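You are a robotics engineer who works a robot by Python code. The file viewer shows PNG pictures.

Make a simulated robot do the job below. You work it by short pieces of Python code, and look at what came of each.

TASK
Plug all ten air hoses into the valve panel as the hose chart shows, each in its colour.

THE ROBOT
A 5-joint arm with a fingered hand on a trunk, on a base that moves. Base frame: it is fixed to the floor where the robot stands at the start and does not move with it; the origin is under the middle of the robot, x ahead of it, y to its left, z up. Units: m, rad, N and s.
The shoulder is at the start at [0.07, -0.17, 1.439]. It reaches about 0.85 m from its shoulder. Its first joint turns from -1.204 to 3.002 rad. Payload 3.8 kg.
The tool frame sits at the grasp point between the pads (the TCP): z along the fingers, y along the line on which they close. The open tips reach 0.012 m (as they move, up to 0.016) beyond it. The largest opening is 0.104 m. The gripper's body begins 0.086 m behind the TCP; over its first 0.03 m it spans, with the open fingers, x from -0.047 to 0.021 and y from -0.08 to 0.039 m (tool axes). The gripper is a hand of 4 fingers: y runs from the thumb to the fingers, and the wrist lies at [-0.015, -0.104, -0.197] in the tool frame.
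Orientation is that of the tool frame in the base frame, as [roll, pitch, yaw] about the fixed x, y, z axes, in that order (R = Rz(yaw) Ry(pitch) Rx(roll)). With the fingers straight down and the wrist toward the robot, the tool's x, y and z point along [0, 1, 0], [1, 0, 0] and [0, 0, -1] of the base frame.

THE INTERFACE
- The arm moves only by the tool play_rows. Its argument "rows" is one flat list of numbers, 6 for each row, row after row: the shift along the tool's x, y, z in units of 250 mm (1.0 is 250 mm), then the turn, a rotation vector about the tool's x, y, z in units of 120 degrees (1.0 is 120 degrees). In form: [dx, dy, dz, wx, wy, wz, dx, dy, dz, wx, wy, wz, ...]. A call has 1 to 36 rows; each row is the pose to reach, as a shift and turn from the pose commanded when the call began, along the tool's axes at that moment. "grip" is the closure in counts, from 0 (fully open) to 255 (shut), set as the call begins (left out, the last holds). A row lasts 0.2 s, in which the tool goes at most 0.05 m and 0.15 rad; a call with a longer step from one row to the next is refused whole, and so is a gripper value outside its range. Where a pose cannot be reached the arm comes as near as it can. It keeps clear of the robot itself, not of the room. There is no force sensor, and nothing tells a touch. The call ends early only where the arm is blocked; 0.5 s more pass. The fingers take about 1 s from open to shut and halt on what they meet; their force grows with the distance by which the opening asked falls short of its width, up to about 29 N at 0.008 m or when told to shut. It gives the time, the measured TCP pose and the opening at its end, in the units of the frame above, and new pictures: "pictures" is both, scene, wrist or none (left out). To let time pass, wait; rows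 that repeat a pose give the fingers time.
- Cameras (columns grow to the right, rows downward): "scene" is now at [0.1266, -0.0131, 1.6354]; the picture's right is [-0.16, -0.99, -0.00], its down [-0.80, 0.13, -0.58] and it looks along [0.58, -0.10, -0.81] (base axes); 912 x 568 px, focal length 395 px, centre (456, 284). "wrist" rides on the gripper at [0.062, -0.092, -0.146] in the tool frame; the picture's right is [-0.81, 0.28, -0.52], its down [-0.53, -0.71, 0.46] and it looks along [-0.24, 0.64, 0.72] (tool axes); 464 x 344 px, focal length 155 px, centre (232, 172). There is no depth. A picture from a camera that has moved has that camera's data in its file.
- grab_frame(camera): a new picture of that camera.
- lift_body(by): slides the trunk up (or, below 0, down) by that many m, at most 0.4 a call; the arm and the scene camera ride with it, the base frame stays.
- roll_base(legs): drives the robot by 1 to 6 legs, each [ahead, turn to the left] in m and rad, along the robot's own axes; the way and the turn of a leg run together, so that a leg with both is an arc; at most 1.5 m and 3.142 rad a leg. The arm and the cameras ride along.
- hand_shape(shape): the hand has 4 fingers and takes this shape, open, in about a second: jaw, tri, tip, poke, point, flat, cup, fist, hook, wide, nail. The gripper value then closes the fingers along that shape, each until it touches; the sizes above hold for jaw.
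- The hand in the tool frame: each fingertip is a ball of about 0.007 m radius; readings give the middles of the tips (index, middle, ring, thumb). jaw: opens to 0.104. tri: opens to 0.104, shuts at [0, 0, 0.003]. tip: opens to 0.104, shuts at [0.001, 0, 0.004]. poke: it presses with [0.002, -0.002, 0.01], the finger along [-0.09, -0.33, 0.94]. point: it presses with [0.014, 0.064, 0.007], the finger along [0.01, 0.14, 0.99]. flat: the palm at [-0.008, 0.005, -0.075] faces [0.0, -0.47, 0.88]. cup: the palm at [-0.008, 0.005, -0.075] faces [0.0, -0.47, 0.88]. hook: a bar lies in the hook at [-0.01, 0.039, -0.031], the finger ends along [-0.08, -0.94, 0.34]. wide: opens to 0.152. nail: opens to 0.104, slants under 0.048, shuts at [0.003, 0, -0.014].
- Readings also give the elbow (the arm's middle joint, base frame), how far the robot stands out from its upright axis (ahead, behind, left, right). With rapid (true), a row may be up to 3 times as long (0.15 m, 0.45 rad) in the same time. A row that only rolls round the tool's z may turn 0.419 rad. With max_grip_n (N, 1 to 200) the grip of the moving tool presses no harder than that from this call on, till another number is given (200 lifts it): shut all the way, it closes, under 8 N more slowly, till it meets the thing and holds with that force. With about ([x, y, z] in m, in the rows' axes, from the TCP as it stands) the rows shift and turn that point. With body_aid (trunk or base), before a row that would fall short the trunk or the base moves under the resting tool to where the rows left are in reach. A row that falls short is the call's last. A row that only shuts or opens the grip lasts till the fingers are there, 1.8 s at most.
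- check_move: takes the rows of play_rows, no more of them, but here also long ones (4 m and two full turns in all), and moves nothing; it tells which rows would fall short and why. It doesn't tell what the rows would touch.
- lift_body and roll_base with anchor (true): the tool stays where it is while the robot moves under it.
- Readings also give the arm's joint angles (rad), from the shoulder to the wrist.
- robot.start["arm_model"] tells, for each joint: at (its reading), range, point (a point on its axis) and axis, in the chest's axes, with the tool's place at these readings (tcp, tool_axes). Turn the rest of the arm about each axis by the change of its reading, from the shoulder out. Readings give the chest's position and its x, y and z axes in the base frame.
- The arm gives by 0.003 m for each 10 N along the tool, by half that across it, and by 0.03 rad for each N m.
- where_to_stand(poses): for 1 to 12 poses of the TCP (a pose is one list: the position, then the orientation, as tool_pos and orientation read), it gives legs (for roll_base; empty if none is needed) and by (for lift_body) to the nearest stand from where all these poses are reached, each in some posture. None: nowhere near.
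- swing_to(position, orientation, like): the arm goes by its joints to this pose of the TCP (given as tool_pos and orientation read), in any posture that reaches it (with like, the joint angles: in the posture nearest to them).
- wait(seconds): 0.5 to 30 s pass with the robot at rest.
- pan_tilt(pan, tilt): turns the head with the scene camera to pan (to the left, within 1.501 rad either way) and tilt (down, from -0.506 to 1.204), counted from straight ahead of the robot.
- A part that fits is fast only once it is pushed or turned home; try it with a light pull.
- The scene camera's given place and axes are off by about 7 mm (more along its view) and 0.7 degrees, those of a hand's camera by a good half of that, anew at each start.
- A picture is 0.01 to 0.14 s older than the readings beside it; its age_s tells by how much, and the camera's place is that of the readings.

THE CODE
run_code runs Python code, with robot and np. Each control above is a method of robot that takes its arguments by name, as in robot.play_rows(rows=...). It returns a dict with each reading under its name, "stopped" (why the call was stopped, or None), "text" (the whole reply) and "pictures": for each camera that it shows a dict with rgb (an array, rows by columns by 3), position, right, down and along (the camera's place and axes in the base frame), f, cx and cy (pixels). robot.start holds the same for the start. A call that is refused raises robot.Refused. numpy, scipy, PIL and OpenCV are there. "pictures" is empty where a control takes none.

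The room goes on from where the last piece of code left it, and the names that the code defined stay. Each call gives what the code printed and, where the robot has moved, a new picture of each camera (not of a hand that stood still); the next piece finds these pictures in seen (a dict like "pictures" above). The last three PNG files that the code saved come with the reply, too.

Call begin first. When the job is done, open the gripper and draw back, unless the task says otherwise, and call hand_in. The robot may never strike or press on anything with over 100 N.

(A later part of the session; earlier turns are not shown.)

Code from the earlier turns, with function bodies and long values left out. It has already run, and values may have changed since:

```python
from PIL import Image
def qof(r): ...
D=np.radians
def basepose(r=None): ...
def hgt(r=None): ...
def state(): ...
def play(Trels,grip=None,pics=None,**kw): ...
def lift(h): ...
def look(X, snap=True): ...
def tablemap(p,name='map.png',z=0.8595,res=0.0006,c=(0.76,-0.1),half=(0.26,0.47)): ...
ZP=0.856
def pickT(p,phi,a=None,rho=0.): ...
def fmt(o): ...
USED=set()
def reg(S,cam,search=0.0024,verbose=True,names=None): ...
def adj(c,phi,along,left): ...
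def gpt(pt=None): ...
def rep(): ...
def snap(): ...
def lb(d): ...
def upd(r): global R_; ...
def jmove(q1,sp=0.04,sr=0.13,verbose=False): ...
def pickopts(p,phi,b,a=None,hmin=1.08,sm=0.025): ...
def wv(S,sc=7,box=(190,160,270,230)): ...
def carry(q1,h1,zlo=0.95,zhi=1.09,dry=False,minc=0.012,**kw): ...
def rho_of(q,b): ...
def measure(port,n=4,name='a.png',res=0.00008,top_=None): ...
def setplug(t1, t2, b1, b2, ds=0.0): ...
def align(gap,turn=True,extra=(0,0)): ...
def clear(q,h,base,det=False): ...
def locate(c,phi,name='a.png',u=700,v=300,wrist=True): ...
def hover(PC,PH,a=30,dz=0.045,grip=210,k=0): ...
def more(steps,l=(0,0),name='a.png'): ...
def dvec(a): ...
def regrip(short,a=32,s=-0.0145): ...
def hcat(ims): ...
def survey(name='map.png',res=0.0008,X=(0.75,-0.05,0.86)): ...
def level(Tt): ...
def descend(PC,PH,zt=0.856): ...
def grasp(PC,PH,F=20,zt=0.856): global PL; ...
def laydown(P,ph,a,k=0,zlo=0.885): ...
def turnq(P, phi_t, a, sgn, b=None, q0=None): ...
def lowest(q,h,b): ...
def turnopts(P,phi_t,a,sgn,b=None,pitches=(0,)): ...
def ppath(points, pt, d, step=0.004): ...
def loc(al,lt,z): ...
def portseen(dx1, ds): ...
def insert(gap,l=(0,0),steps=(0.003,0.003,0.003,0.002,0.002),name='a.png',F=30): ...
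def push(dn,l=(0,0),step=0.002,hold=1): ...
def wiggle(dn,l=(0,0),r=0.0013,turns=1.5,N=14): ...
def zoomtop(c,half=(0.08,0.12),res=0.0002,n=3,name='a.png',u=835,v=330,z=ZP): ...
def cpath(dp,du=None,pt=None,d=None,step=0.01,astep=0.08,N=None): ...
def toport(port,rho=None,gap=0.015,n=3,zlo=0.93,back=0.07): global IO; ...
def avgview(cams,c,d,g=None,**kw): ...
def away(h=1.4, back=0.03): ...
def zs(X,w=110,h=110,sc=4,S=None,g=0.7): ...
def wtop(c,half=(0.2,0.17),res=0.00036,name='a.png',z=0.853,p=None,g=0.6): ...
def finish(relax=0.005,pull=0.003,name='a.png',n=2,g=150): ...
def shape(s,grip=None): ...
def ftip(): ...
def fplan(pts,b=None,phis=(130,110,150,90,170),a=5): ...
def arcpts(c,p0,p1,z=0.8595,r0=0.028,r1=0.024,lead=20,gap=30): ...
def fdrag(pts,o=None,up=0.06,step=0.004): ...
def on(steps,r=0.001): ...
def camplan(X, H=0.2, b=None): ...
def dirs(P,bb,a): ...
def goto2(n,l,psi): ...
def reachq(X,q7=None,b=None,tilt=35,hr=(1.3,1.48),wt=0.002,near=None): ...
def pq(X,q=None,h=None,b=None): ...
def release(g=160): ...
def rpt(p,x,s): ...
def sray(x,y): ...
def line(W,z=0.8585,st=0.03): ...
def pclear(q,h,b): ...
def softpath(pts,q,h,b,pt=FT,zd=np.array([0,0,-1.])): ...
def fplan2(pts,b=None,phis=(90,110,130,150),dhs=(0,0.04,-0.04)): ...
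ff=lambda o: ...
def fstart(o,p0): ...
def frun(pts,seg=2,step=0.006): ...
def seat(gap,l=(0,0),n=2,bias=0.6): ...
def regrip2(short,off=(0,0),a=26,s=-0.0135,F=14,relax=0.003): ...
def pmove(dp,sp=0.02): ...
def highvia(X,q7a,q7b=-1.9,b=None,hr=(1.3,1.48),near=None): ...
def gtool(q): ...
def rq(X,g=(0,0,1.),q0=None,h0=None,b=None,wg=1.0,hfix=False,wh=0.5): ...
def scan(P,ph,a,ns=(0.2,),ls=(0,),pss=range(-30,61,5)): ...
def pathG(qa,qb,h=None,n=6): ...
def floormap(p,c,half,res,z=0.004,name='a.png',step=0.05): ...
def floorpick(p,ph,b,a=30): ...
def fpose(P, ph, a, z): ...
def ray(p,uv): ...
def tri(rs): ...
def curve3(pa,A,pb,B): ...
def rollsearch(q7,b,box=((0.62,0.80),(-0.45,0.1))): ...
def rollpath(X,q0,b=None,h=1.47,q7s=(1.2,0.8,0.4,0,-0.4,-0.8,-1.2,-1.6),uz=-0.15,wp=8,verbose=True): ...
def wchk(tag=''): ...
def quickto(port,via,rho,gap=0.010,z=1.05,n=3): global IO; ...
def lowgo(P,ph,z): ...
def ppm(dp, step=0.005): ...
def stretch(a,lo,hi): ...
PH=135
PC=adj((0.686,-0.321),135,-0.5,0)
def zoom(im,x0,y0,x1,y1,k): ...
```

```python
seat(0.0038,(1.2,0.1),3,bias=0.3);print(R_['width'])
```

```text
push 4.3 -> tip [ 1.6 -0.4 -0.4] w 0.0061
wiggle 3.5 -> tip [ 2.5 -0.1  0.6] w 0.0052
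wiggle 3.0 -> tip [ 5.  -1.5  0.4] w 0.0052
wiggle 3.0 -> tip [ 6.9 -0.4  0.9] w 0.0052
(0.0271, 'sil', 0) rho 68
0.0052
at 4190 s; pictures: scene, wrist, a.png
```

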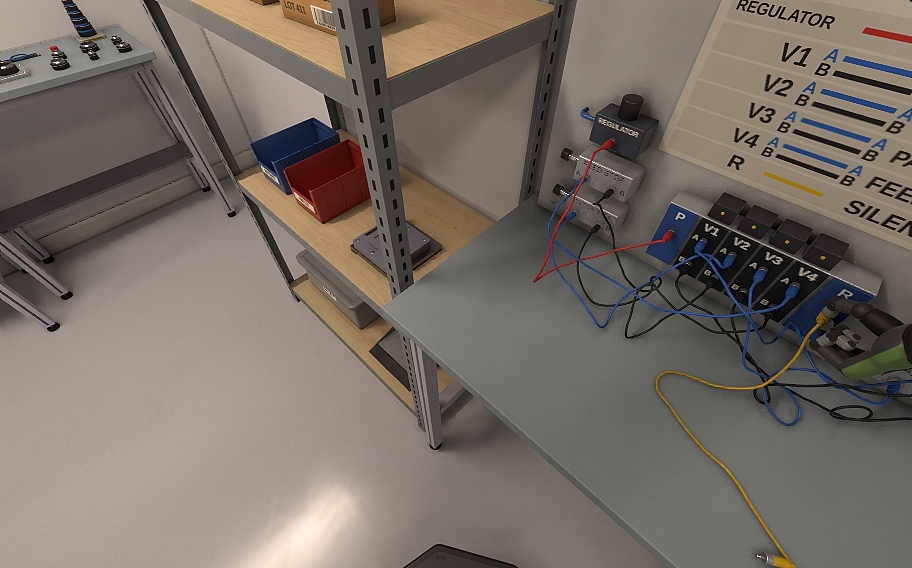

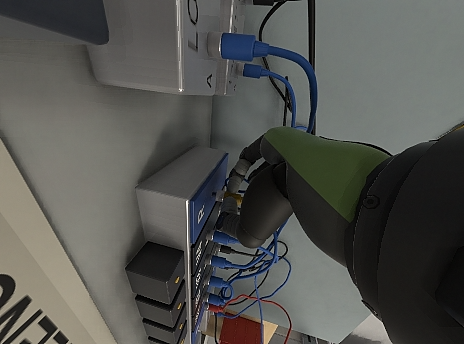

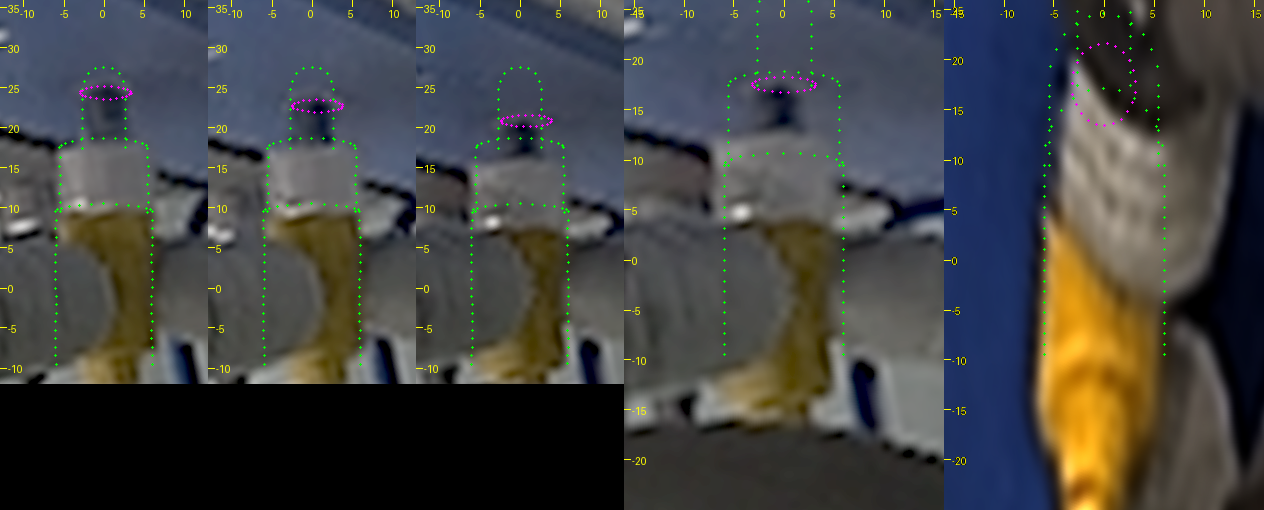

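```python
play([np.eye(4)],grip=255,max_grip_n=20);on([(3,(0.9,0.5)),(3,(0,0)),(2.5,(0,0))]);print(R_['width'])
```

```text
wiggle 3.0 -> tip [ 9.4 -0.9  1.6] w 0.0054
wiggle 3.0 -> tip [10.6 -1.8  2. ] w 0.0054
wiggle 2.5 -> tip [11.9 -1.8  2.1] w 0.0055
(0.022, 'sil', 0) rho 67
0.0057
at 4204 s; pictures: scene, wrist, a.png
```

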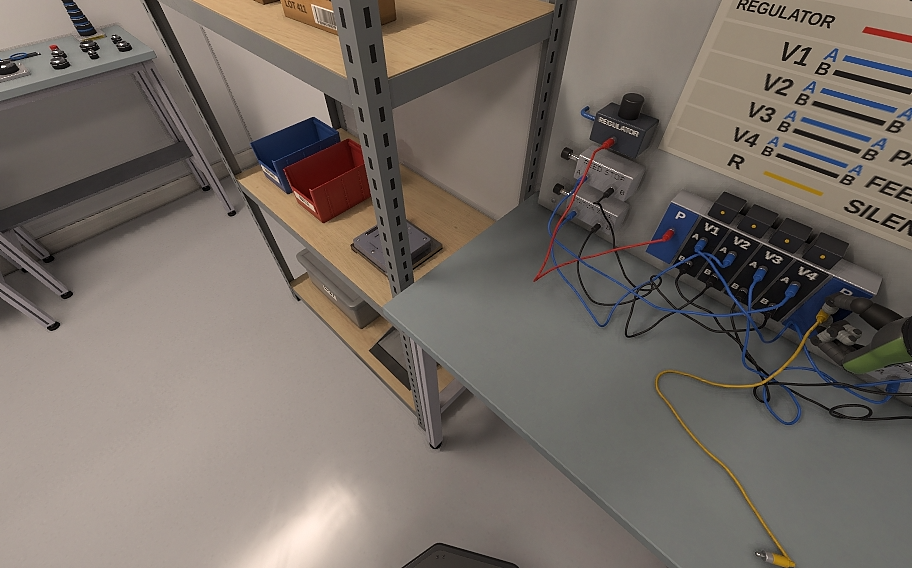

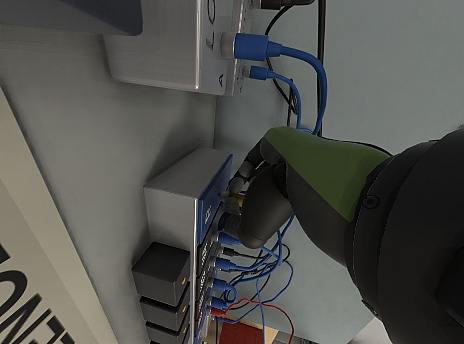

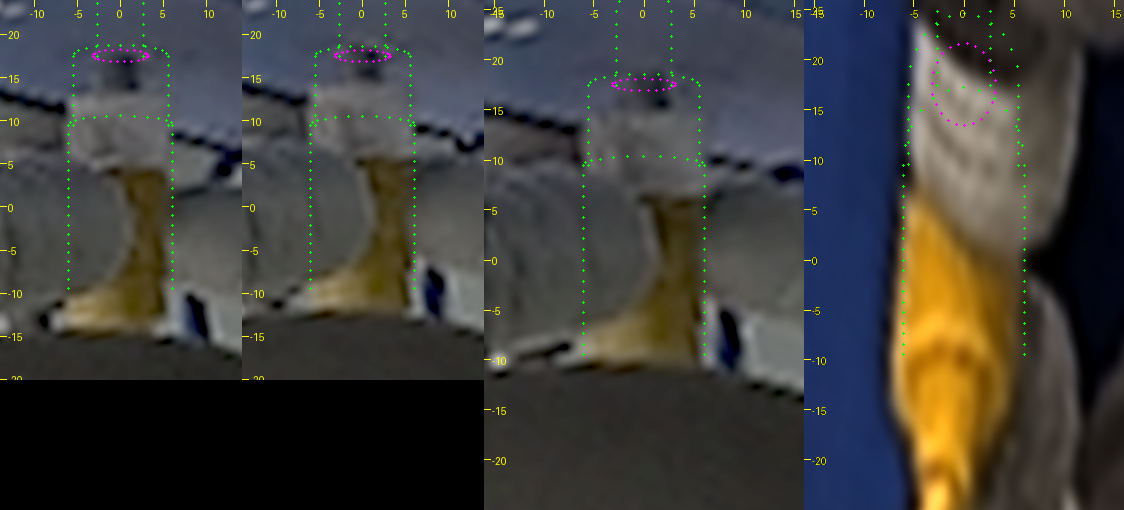

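```python
on([(2.0,(0.2,1.2)),(2.5,(0,0.3))]);print(R_['width'])
```

```text
wiggle 2.0 -> tip [16.4 -1.2  1. ] w 0.0053
wiggle 2.5 -> tip [16.9 -2.   1.8] w 0.0055
(0.0175, 'sil', 0) rho 66
0.0055
at 4213 s; pictures: scene, wrist, a.png
```

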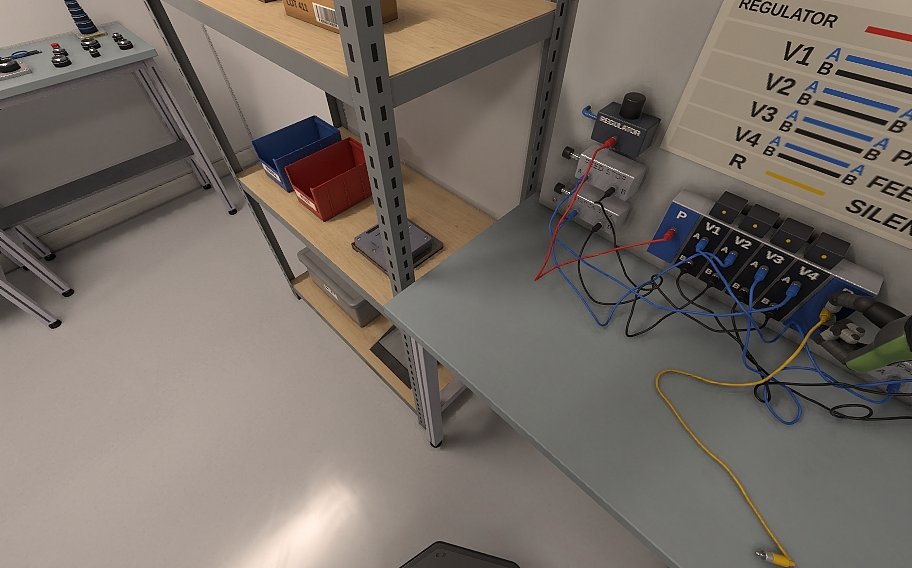

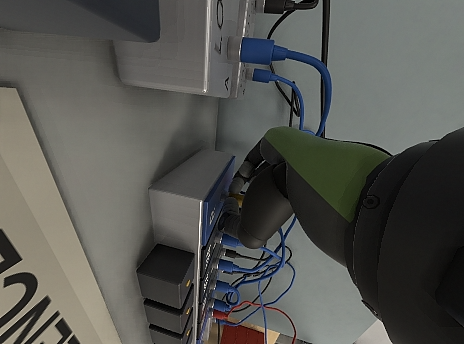

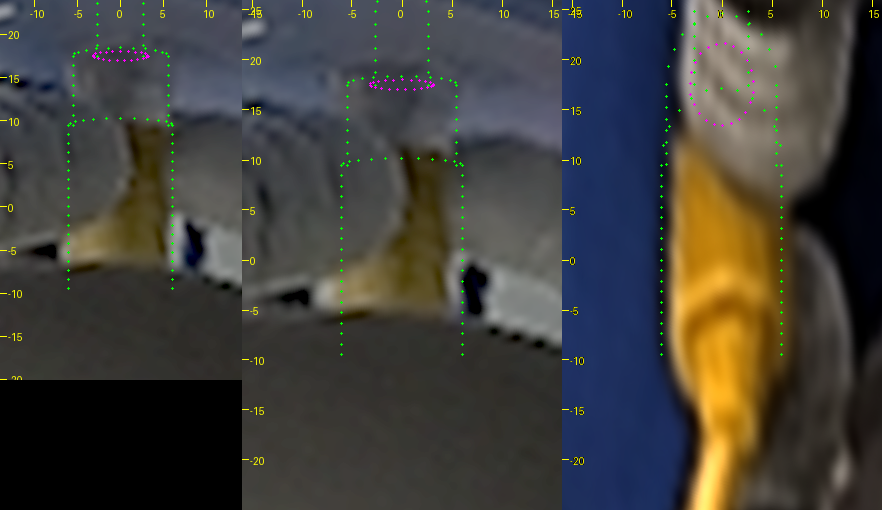

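```python
finish(0.004,g=170);print(len(USED));Image.fromarray(zoom(snap()['scene']['rgb'],730,260,912,440,5)).save('b.png')
```

```text
push -4.0 -> tip [16.7 -2.1  2. ] w 0.005
push -3.0 -> tip [15.7 -2.7  1.8] w 0.0048
push -1.0 -> tip [15.5 -1.9  1.3] w 0.0048
push 2.1 -> tip [15.6 -2.   1.3] w 0.0049
19
at 4223 s; pictures: scene, wrist, a.png, b.png
```

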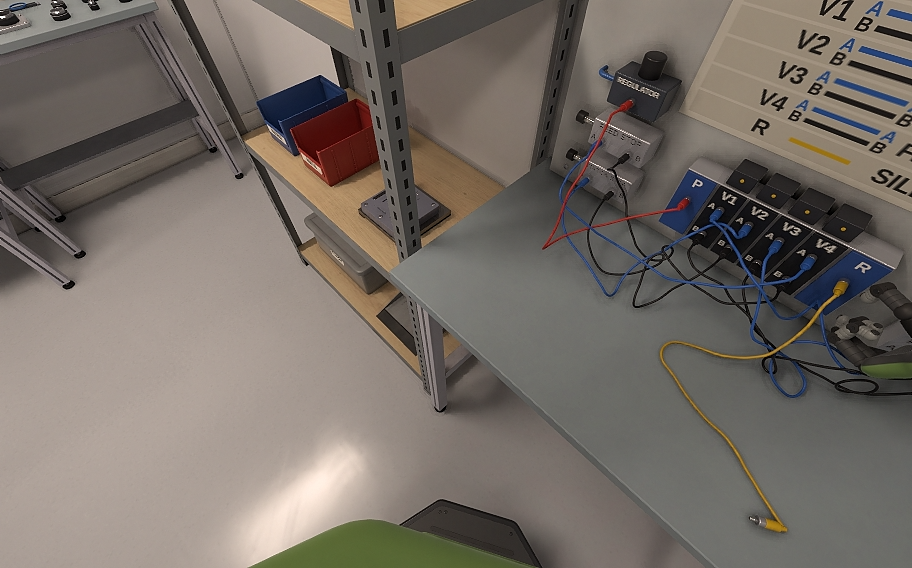

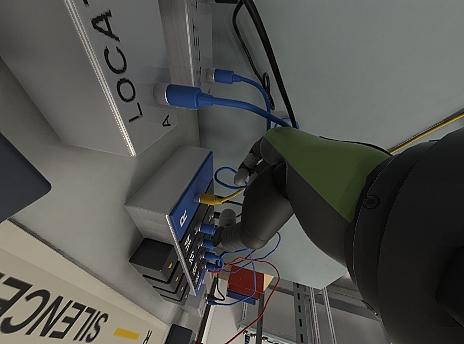

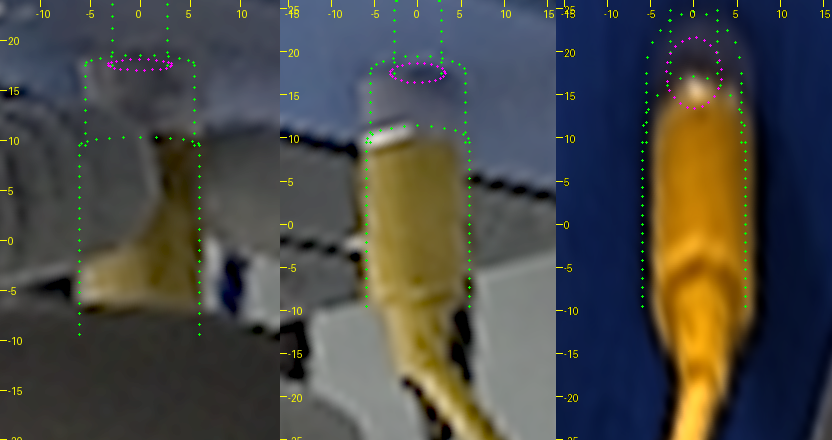

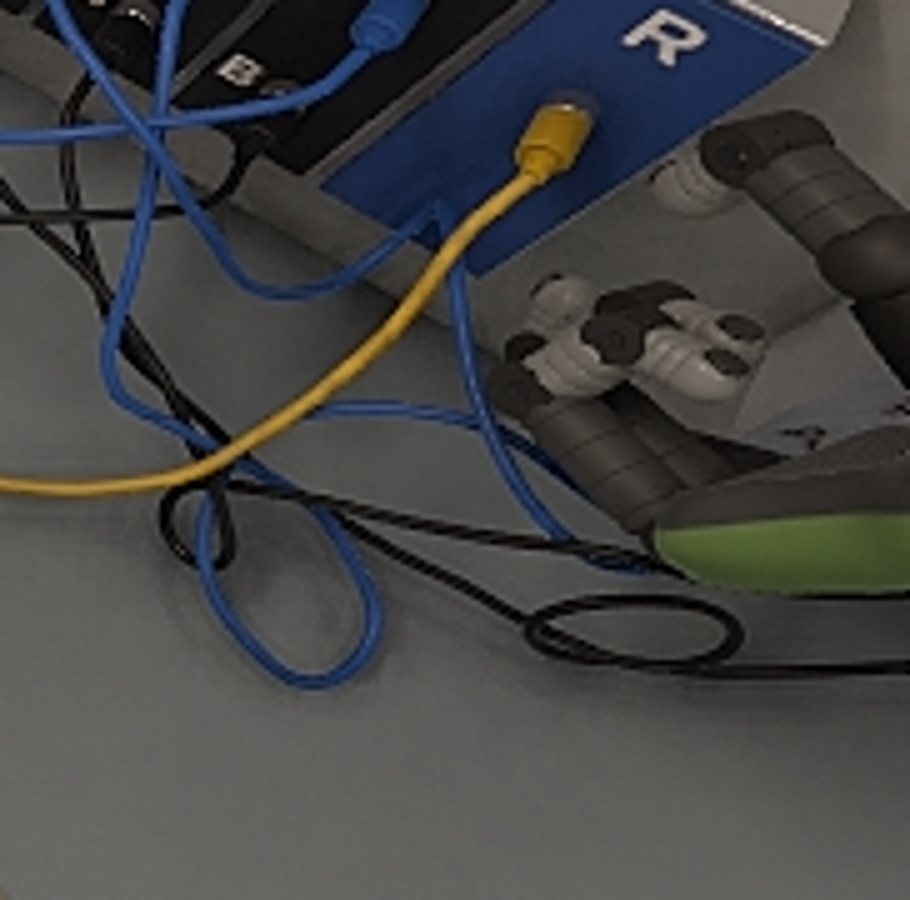

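```python
print(clear(qof(R_),hgt(),basepose(),True))
pmove([-0.015,0,0.02]);print(clear(qof(R_),hgt(),basepose(),True));pmove([-0.025,0,0.025]);print(clear(qof(R_),hgt(),basepose(),True));lb(0.03);play([np.eye(4)],grip=210);state()
look((0.72,-0.25,0.86));S=snap();ps=reg(S,'scene',verbose=False);tablemap(ps,'map.png',z=ZP,res=0.0008)
```

```text
(0.0503, 'plug', 6)
(0.0504, 'sil', 0)
(0.0426, 'sil', 1)
t=4228 base n 0.191 l -0.150 psi 30.7 h 1.286 q [-0.595  1.712  1.56   0.761 -1.616] tcp [ 0.8294 -0.2281  1.0708] w 0.0182 out [0.512, 0.272, 0.309, 0.595]
at 4229 s; pictures: scene, wrist, map.png
```

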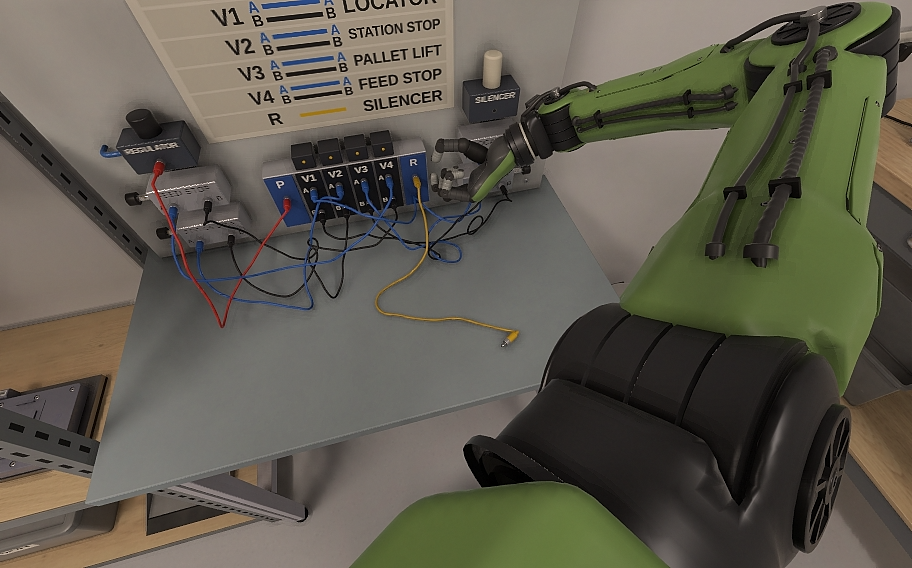

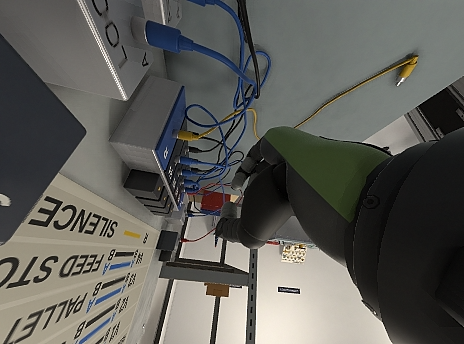

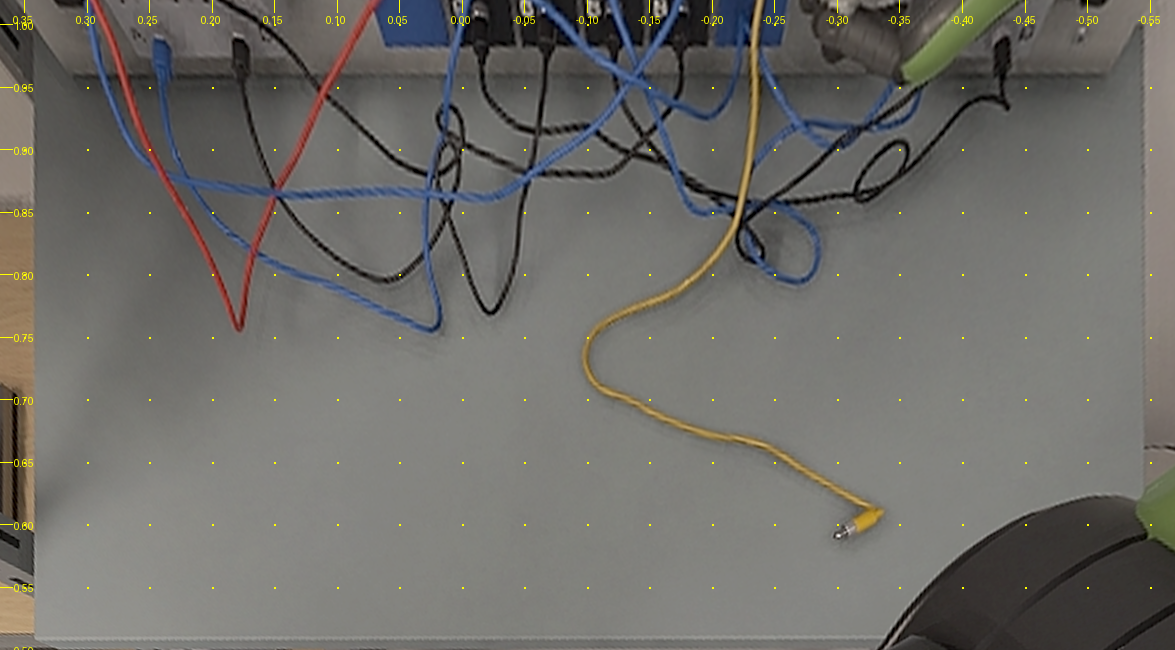

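```python
b=basepose();scan((0.603,-0.319),120,30,ns=(b[0],),ls=(b[1],),pss=range(10,51,5))
lift(1.33);qv=np.array([-0.98,1.95,1.75,0.15,qof(R_)[4]])
assert carry(qv,1.46,zlo=1.02,zhi=1.16,sp=0.035,sr=0.12)
qv[4]=1.4;assert jmove(qv,sp=0.035,sr=0.14)
PH=120;PC=np.array([0.603,-0.319,ZP])
hover(PC,PH,30,0.05);rep();locate(PC,PH,u=600,v=300);
```

```text
n 0.19 l -0.15 [(10, 0.36, 0.106), (15, 0.27, 0.112), (20, 0.22, 0.115), (25, 0.18, 0.115), (30, 0.17, 0.115), (35, 0.16, 0.113), (40, 0.16, 0.109), (45, 0.18, 0.103), (50, 0.21, 0.094)]
NOTE: ["out of reach, approached as far as the arm can: row 2 (row 2: the arm can't take that pose from this posture; short by 0.017 m and 0.07 rad)"]
jmove off: at [-0.682  1.77   1.595  0.637 -1.614] wanted [-0.9509  1.9325  1.7354  0.1965 -1.611 ] dh -0.000
NOTE: ["out of reach, approached as far as the arm can: row 2 (row 2: the arm can't take that pose from this posture; short by 0.011 m and 0.035 rad)"]
jmove off: at [-0.794  1.833  1.656  0.447 -1.613] wanted [-0.9509  1.9325  1.7354  0.1965 -1.611 ] dh 0.000
Traceback (most recent call last):
  File "code519", line 3, in <module>
    assert carry(qv,1.46,zlo=1.02,zhi=1.16,sp=0.035,sr=0.12)
           ~~~~~^^^^^^^^^^^^^^^^^^^^^^^^^^^^^^^^^^^^^^^^^^^^
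AssertionError
at 4233 s; pictures: scene, wrist
```

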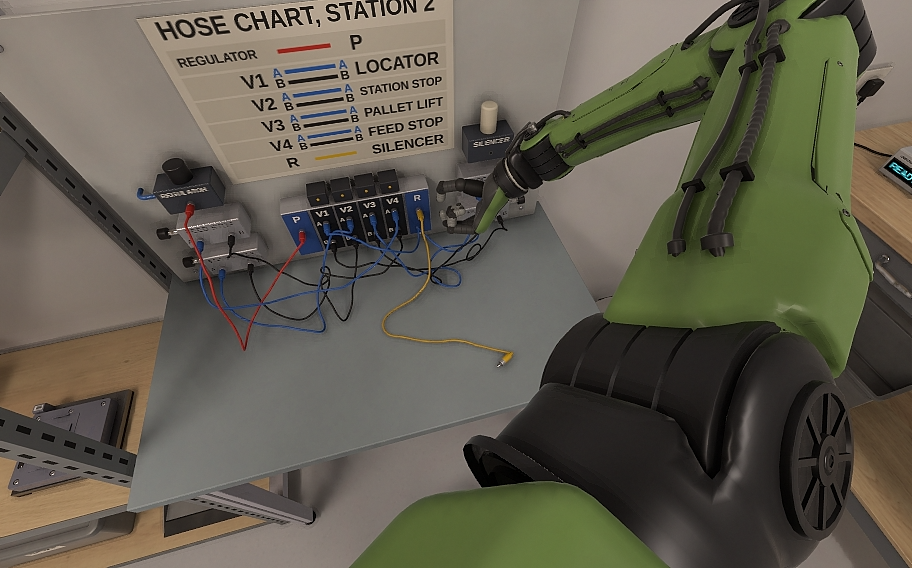

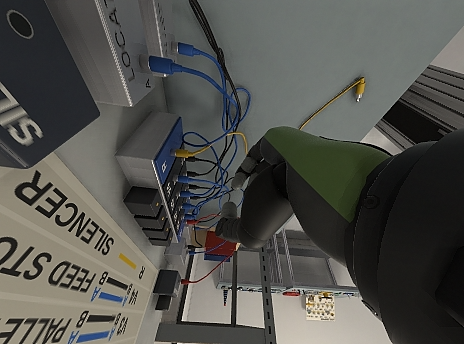

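```python
state();lift(1.44)
qv=np.array([-0.95,1.95,1.78,0.2,qof(R_)[4]])
assert jmove(qv,sp=0.012,sr=0.04);state()
qv[4]=1.4;assert jmove(qv,sp=0.035,sr=0.14)
PH=120;PC=np.array([0.603,-0.319,ZP])
hover(PC,PH,30,0.05);rep();locate(PC,PH,u=600,v=300);
```

```text
t=4233 base n 0.191 l -0.149 psi 30.7 h 1.371 q [-0.794  1.833  1.656  0.447 -1.613] tcp [ 0.8215 -0.236   1.0747] w 0.0182 out [0.506, 0.272, 0.309, 0.575]
t=4236 base n 0.192 l -0.149 psi 30.7 h 1.439 q [-0.946  1.95   1.775  0.208 -1.614] tcp [ 0.7885 -0.2298  1.0869] w 0.0182 out [0.485, 0.272, 0.309, 0.554]
q=[-0.99  1.26  1.79  0.21  1.58] h=1.32 c=0.044 m=0.164 s=0.115
G [ 0.6037 -0.3176  0.9095] phi 120.1 pitch 0.3 ytilt -0.1 h 1.371 w 0.0182 tips [ 0.0038  0.0164 -0.0144  0.0018 -0.0171 -0.015 ] tipz [0.9099 0.9095]
at 4247 s; pictures: scene, wrist, a.png
```

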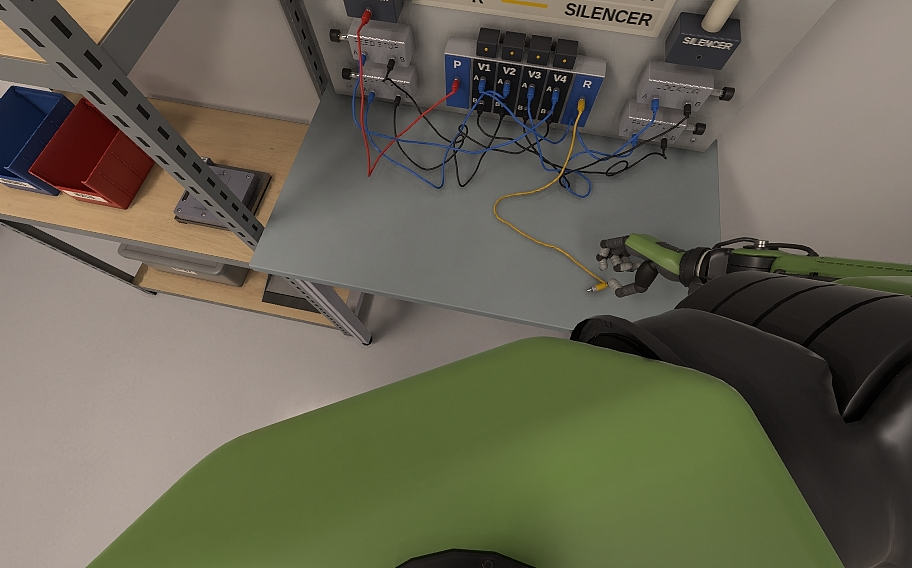

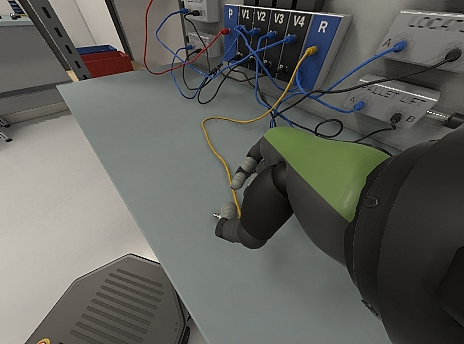

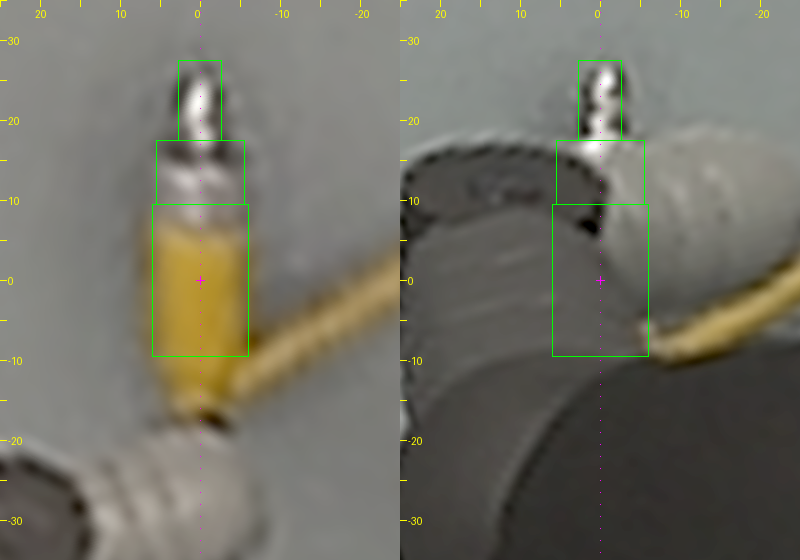

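```python
Pf=adj(PC,PH,8,0);descend(Pf,PH,0.8555);i0=wv(snap(),5)
u=np.array([np.cos(D(PH)),np.sin(D(PH)),0]);g=gpt();print('along now',(g-PC)@u*1e3)
Image.fromarray(i0).save('a.png')
```

```text
G [ 0.5992 -0.3124  0.8572] phi 119.8 pitch -0.0 ytilt 0.2 h 1.319 w 0.0187 tips [ 0.0038  0.0164 -0.0144  0.0035 -0.0167 -0.0149] tipz [0.8577 0.8579]
along now 7.6284282991868215
at 4249 s; pictures: scene, wrist, a.png
```

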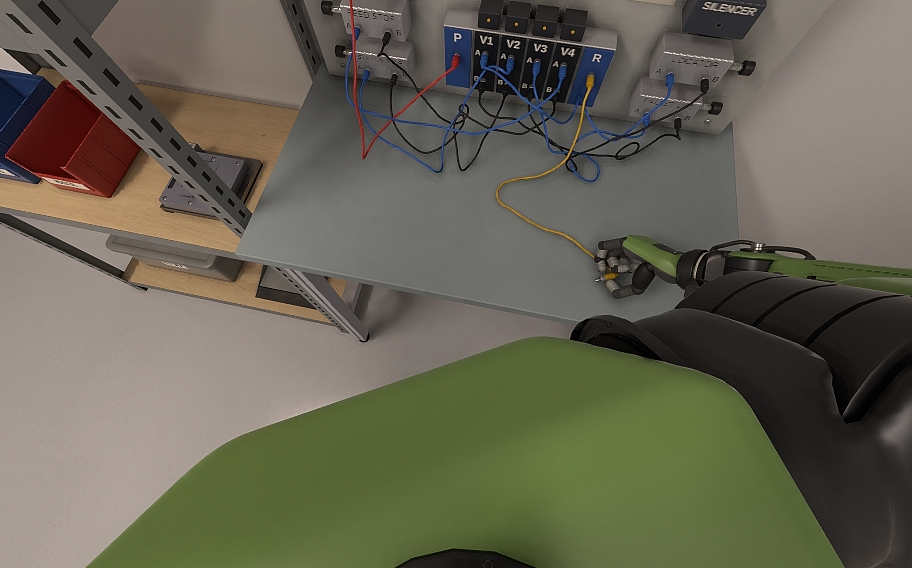

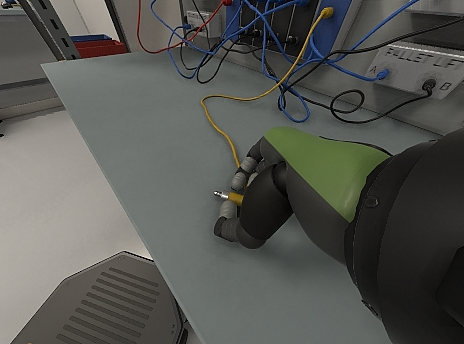

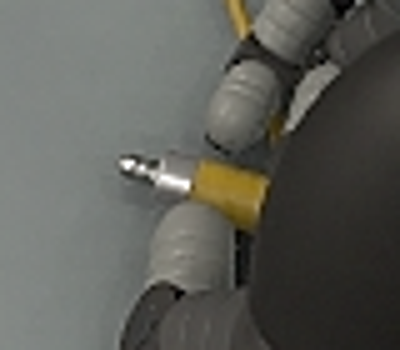

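```python
g=gpt();rel,dh=level(pickT([PC[0]-0.0005*u[0],PC[1]-0.0005*u[1],g[2]],D(PH)));print(dh)
if dh>0.0005: lb(dh);dh=0
play([rel]);rep()
if abs(gpt()[2]-0.8572)>0.001: lb(0.8572-gpt()[2]);rep()
Image.fromarray(np.hstack([i0,wv(snap(),5)])).save('a.png')
```

```text
0.0009940661163048148
G [ 0.6031 -0.3164  0.8579] phi 120.2 pitch 0.4 ytilt 0.2 h 1.317 w 0.0195 tips [ 0.0019  0.0164 -0.0141  0.0028 -0.0174 -0.015 ] tipz [0.8572 0.8583]
at 4251 s; pictures: scene, wrist, a.png
```

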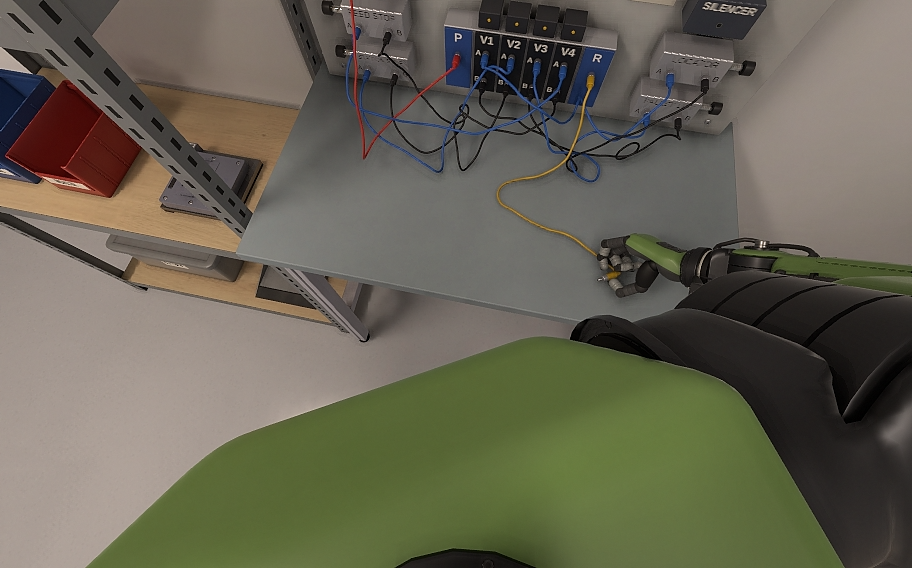

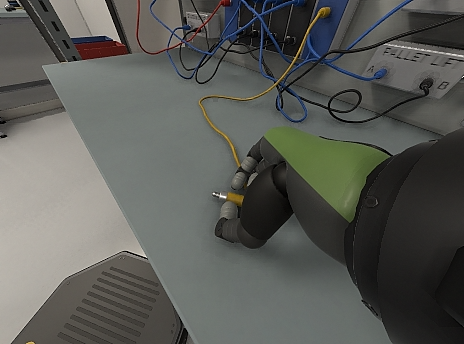

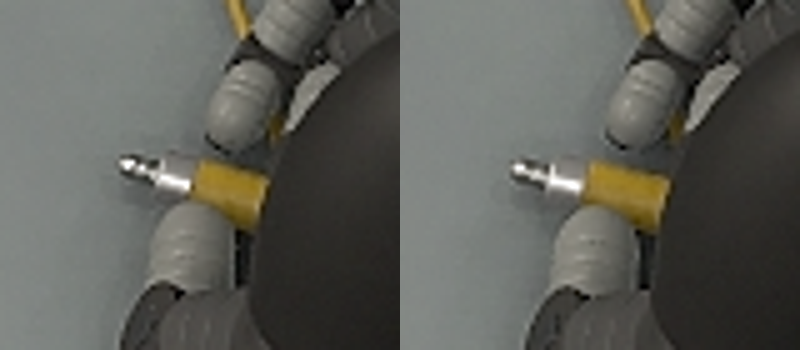

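```python
b=basepose()
for P in [(0.60,-0.08),(0.61,-0.12),(0.62,-0.05)]:
    for ph in (120,135,150,165):
        o=pickopts(np.array([P[0],P[1],ZP+0.002]),D(ph),b);print(P,ph,[fmt(x) for x in o[:1]])
```

```text
(0.6, -0.08) 120 []
(0.6, -0.08) 135 []
(0.6, -0.08) 150 []
(0.6, -0.08) 165 []
(0.61, -0.12) 120 []
(0.61, -0.12) 135 ['q=[-0.7   1.96  2.35 -0.16  2.15] h=1.123 c=0.044 m=0.168 s=0.08']
(0.61, -0.12) 150 ['q=[-0.66  2.07  2.24  0.15  2.07] h=1.101 c=0.044 m=0.277 s=0.082']
(0.61, -0.12) 165 []
(0.62, -0.05) 120 []
(0.62, -0.05) 135 []
(0.62, -0.05) 150 []
(0.62, -0.05) 165 []
at 4251 s; pictures: none, as the robot has not moved
```

```python
o=pickopts(np.array([0.615,-0.12,ZP+0.002]),D(142),b);print([fmt(x) for x in o]);assert o
play([np.eye(4)],grip=255,max_grip_n=5);rep();lb(0.012);play([np.eye(4)]*2,grip=255,max_grip_n=8);lb(0.04);rep();i1=wv(snap(),5)
if R_['width']>0.004:
    assert carry(o[0]['q'],o[0]['h']+0.04,zlo=0.885,zhi=0.96,sp=0.02,sr=0.06,minc=0.004)
rep();look((0.66,-0.15,0.86));Image.fromarray(np.hstack([i1,wv(snap(),5)])).save('a.png')
```

```text
['q=[-0.68  2.01  2.28  0.01  2.12] h=1.114 c=0.044 m=0.236 s=0.085']
G [ 0.6057 -0.3168  0.8576] phi 120.2 pitch 0.3 ytilt 0.2 h 1.318 w 0.0127 tips [ 0.0038  0.0124 -0.0133  0.0025 -0.0129 -0.0145] tipz [0.8571 0.8574]
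G [ 0.6032 -0.3198  0.9077] phi 120.1 pitch 0.1 ytilt -0.1 h 1.372 w 0.0068 tips [ 0.0024  0.0099 -0.0132  0.0032 -0.012  -0.0148] tipz [0.9064 0.9082]
G [ 0.6179 -0.1202  0.8993] phi 142.3 pitch 0.2 ytilt -0.2 h 1.154 w 0.0073 tips [ 0.0039  0.0104 -0.0141  0.0031 -0.0123 -0.0153] tipz [0.8995 0.9002]
at 4265 s; pictures: scene, wrist, a.png
```

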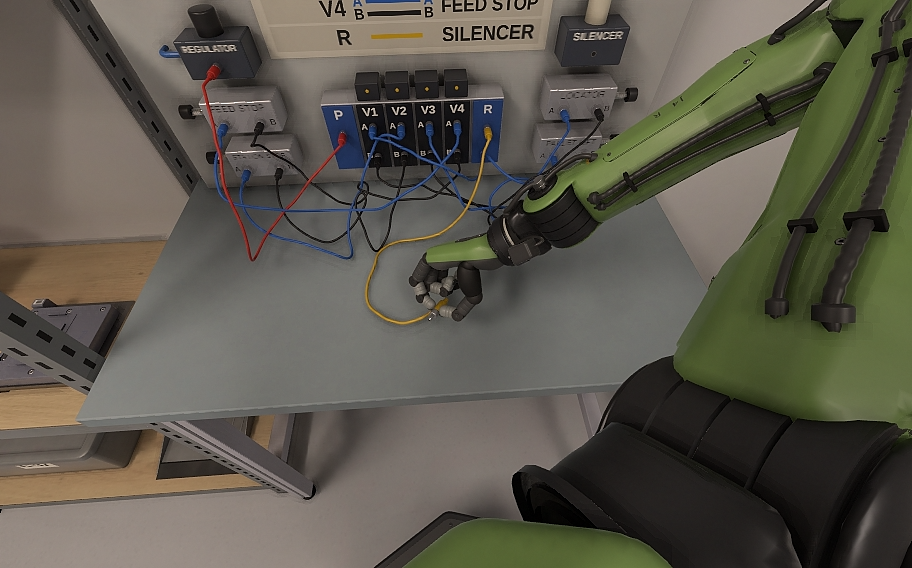

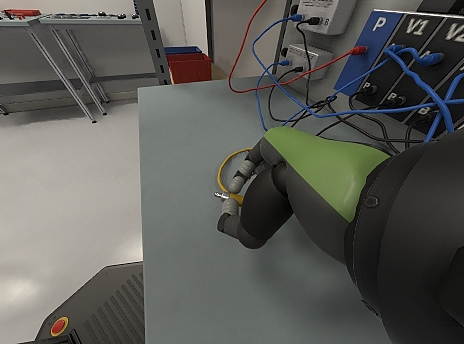

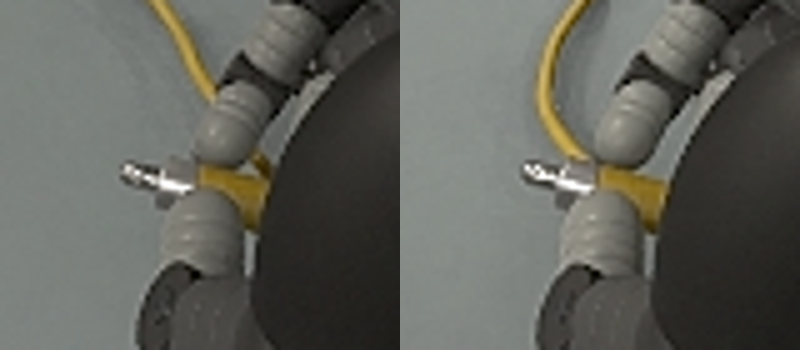

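```python
b=basepose()
for P in [(0.62,-0.30),(0.62,-0.22),(0.62,-0.14)]:
    for ph in (170,190,210):
        print(P,ph,end=' ');scan(P,ph,30,ns=(b[0],),ls=(b[1],),pss=range(-10,61,5))
```

```text
(0.62, -0.3) 170 n 0.19 l -0.15 [(20, 0.24, 0.106), (25, 0.13, 0.116)]
(0.62, -0.3) 190 n 0.19 l -0.15 [(20, 0.2, 0.092)]
(0.62, -0.3) 210 n 0.19 l -0.15 []
(0.62, -0.22) 170 n 0.19 l -0.15 [(25, 0.36, 0.093), (30, 0.22, 0.114), (35, 0.13, 0.119)]
(0.62, -0.22) 190 n 0.19 l -0.15 [(30, 0.2, 0.105), (35, 0.09, 0.118)]
(0.62, -0.22) 210 n 0.19 l -0.15 [(30, 0.13, 0.095)]
(0.62, -0.14) 170 n 0.19 l -0.15 [(35, 0.34, 0.104), (40, 0.23, 0.116), (45, 0.15, 0.119), (50, 0.1, 0.12)]
(0.62, -0.14) 190 n 0.19 l -0.15 [(35, 0.31, 0.07), (40, 0.22, 0.11), (45, 0.12, 0.119)]
(0.62, -0.14) 210 n 0.19 l -0.15 [(40, 0.2, 0.096)]
at 4265 s; pictures: none, as the robot has not moved
```

```python
o=pickopts(np.array([0.625,-0.22,ZP+0.002]),D(195),b);print([fmt(x) for x in o]);assert o
lb(0.10);wchk('up')
assert carry(o[0]['q'],o[0]['h']+0.15,zlo=0.96,zhi=1.05,sp=0.02,sr=0.06,minc=0.004);wchk('over')
lb(-0.11);rep();look((0.66,-0.15,0.86));Image.fromarray(wv(snap(),5)).save('a.png')
```

```text
['q=[-0.97  2.27  1.76  0.92  1.41] h=1.152 c=0.044 m=0.181 s=0.104']
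up w 0.0073 [ 0.619 -0.121  1.   ] [ 0.0039  0.0104 -0.0141  0.0031 -0.0123 -0.0153]
over w 0.0073 [ 0.625 -0.221  1.007] [ 0.0034  0.0106 -0.0136  0.0024 -0.0126 -0.0158]
G [ 0.6257 -0.2214  0.8982] phi -165.1 pitch 0.3 ytilt -0.2 h 1.193 w 0.0073 tips [ 0.0034  0.0106 -0.0136  0.0024 -0.0126 -0.0158] tipz [0.8977 0.8992]
at 4274 s; pictures: scene, wrist, a.png
```

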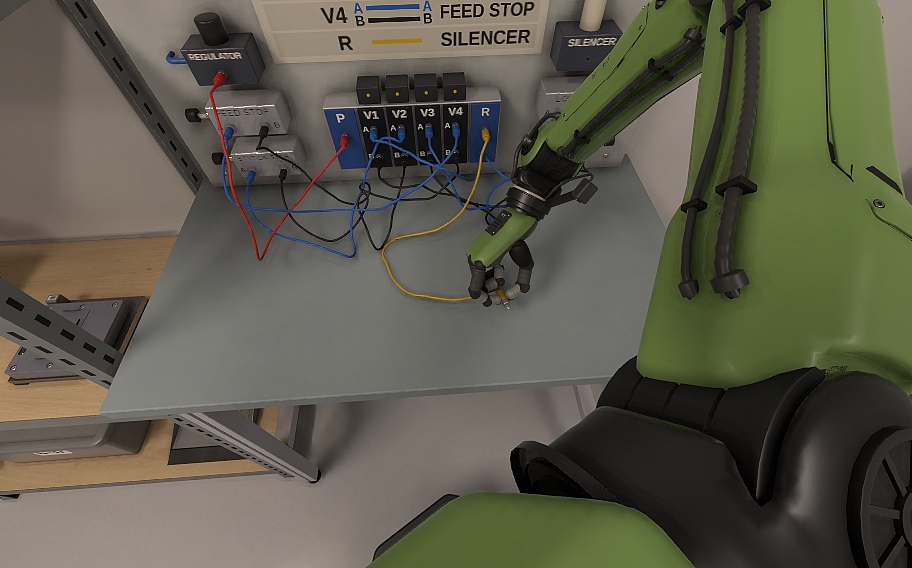

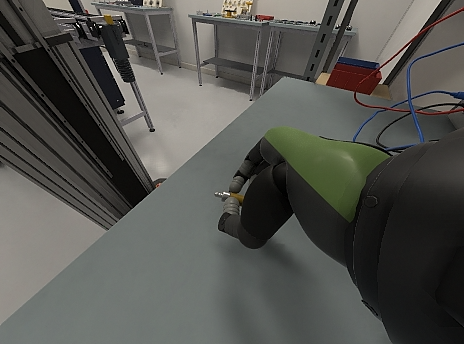

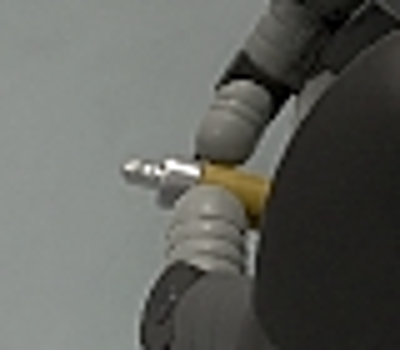

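```python
play([np.eye(4)],grip=255,max_grip_n=6)
lb(0.8575-gpt()[2]);rep();g=gpt();play([np.eye(4)]*2,grip=210);lb(0.04)
PH=195;PC=adj(g,PH,-8,0)
locate(PC,PH,u=600,v=300);
```

```text
G [ 0.6268 -0.2199  0.8598] phi -165.1 pitch 0.3 ytilt -0.1 h 1.153 w 0.0074 tips [ 0.0043  0.0083 -0.0145  0.0024 -0.0137 -0.0146] tipz [0.8606 0.8597]
at 4279 s; pictures: scene, wrist, a.png
```

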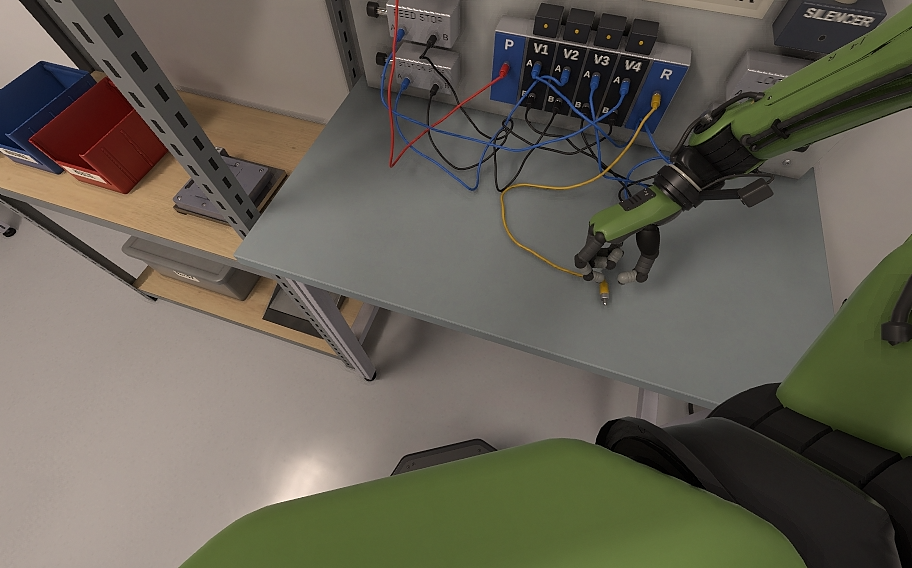

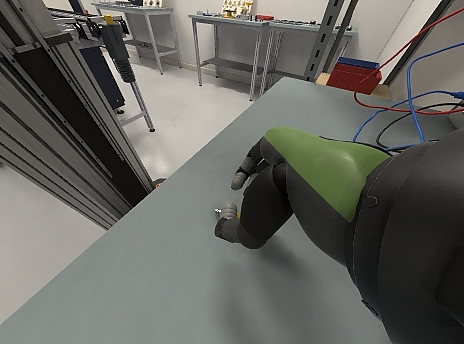

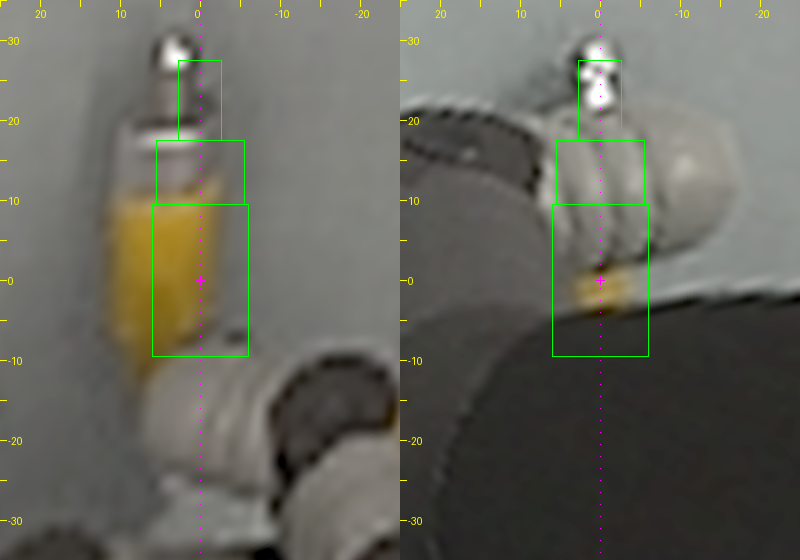

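```python
PC2=adj(PC,PH,2.0,3.0)
ok=grasp(PC2,191.5,F=10,zt=0.855);print(ok,R_['width'])
```

```text
G [ 0.634  -0.2206  0.8576] phi -168.5 pitch -0.0 ytilt 0.2 h 1.146 w 0.0187 tips [ 0.0036  0.0162 -0.0151  0.004  -0.0177 -0.0167] tipz [0.8586 0.8601]
G [ 0.6338 -0.2191  0.8573] phi -168.5 pitch -0.1 ytilt 0.2 h 1.146 w 0.0096 tips [ 0.0041  0.0097 -0.0144  0.0029 -0.0141 -0.0153] tipz [0.858  0.8581]
G [ 0.6334 -0.2229  0.8867] phi -168.5 pitch -0.1 ytilt 0.4 h 1.179 w 0.0064 tips [ 0.0034  0.0092 -0.0128  0.0016 -0.0137 -0.0148] tipz [0.8857 0.8863]
True 0.0064
at 4286 s; pictures: scene, wrist, a.png
```

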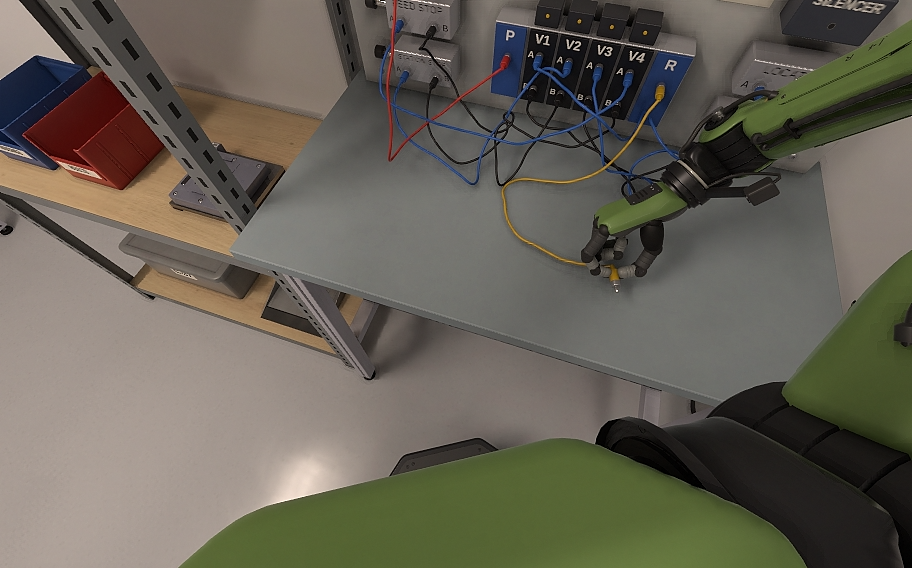

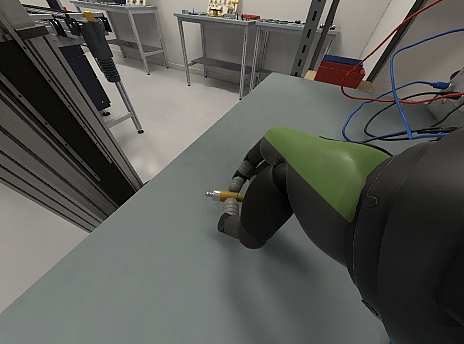

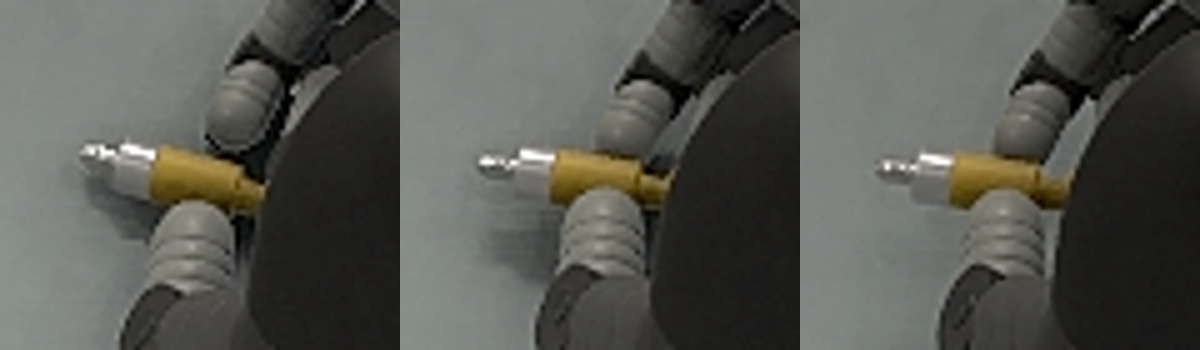

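```python
lift(min(1.484,hgt()+0.97-gpt()[2]));wchk('up');b=basepose()
qv=np.array([-0.98,1.93,1.70,0.1,qof(R_)[4]])
assert carry(qv,1.45,zlo=0.95,zhi=1.14,sp=0.025,sr=0.08);wchk('via')
qv[4]=-1.9;assert jmove(qv,sp=0.04,sr=0.14);wchk('rolled')
look((0.78,-0.25,0.95));Image.fromarray(wv(snap(),5)).save('a.png')
```

```text
up w 0.0055 [ 0.633 -0.222  0.97 ] [ 0.0028  0.0085 -0.0134  0.0033 -0.0125 -0.0151]
via w 0.0055 [ 0.766 -0.311  1.058] [ 0.0033  0.0091 -0.0132  0.0033 -0.0125 -0.0151]
rolled w 0.0055 [ 0.817 -0.279  1.094] [ 0.0033  0.0091 -0.0132  0.0033 -0.0125 -0.0151]
at 4300 s; pictures: scene, wrist, a.png
```

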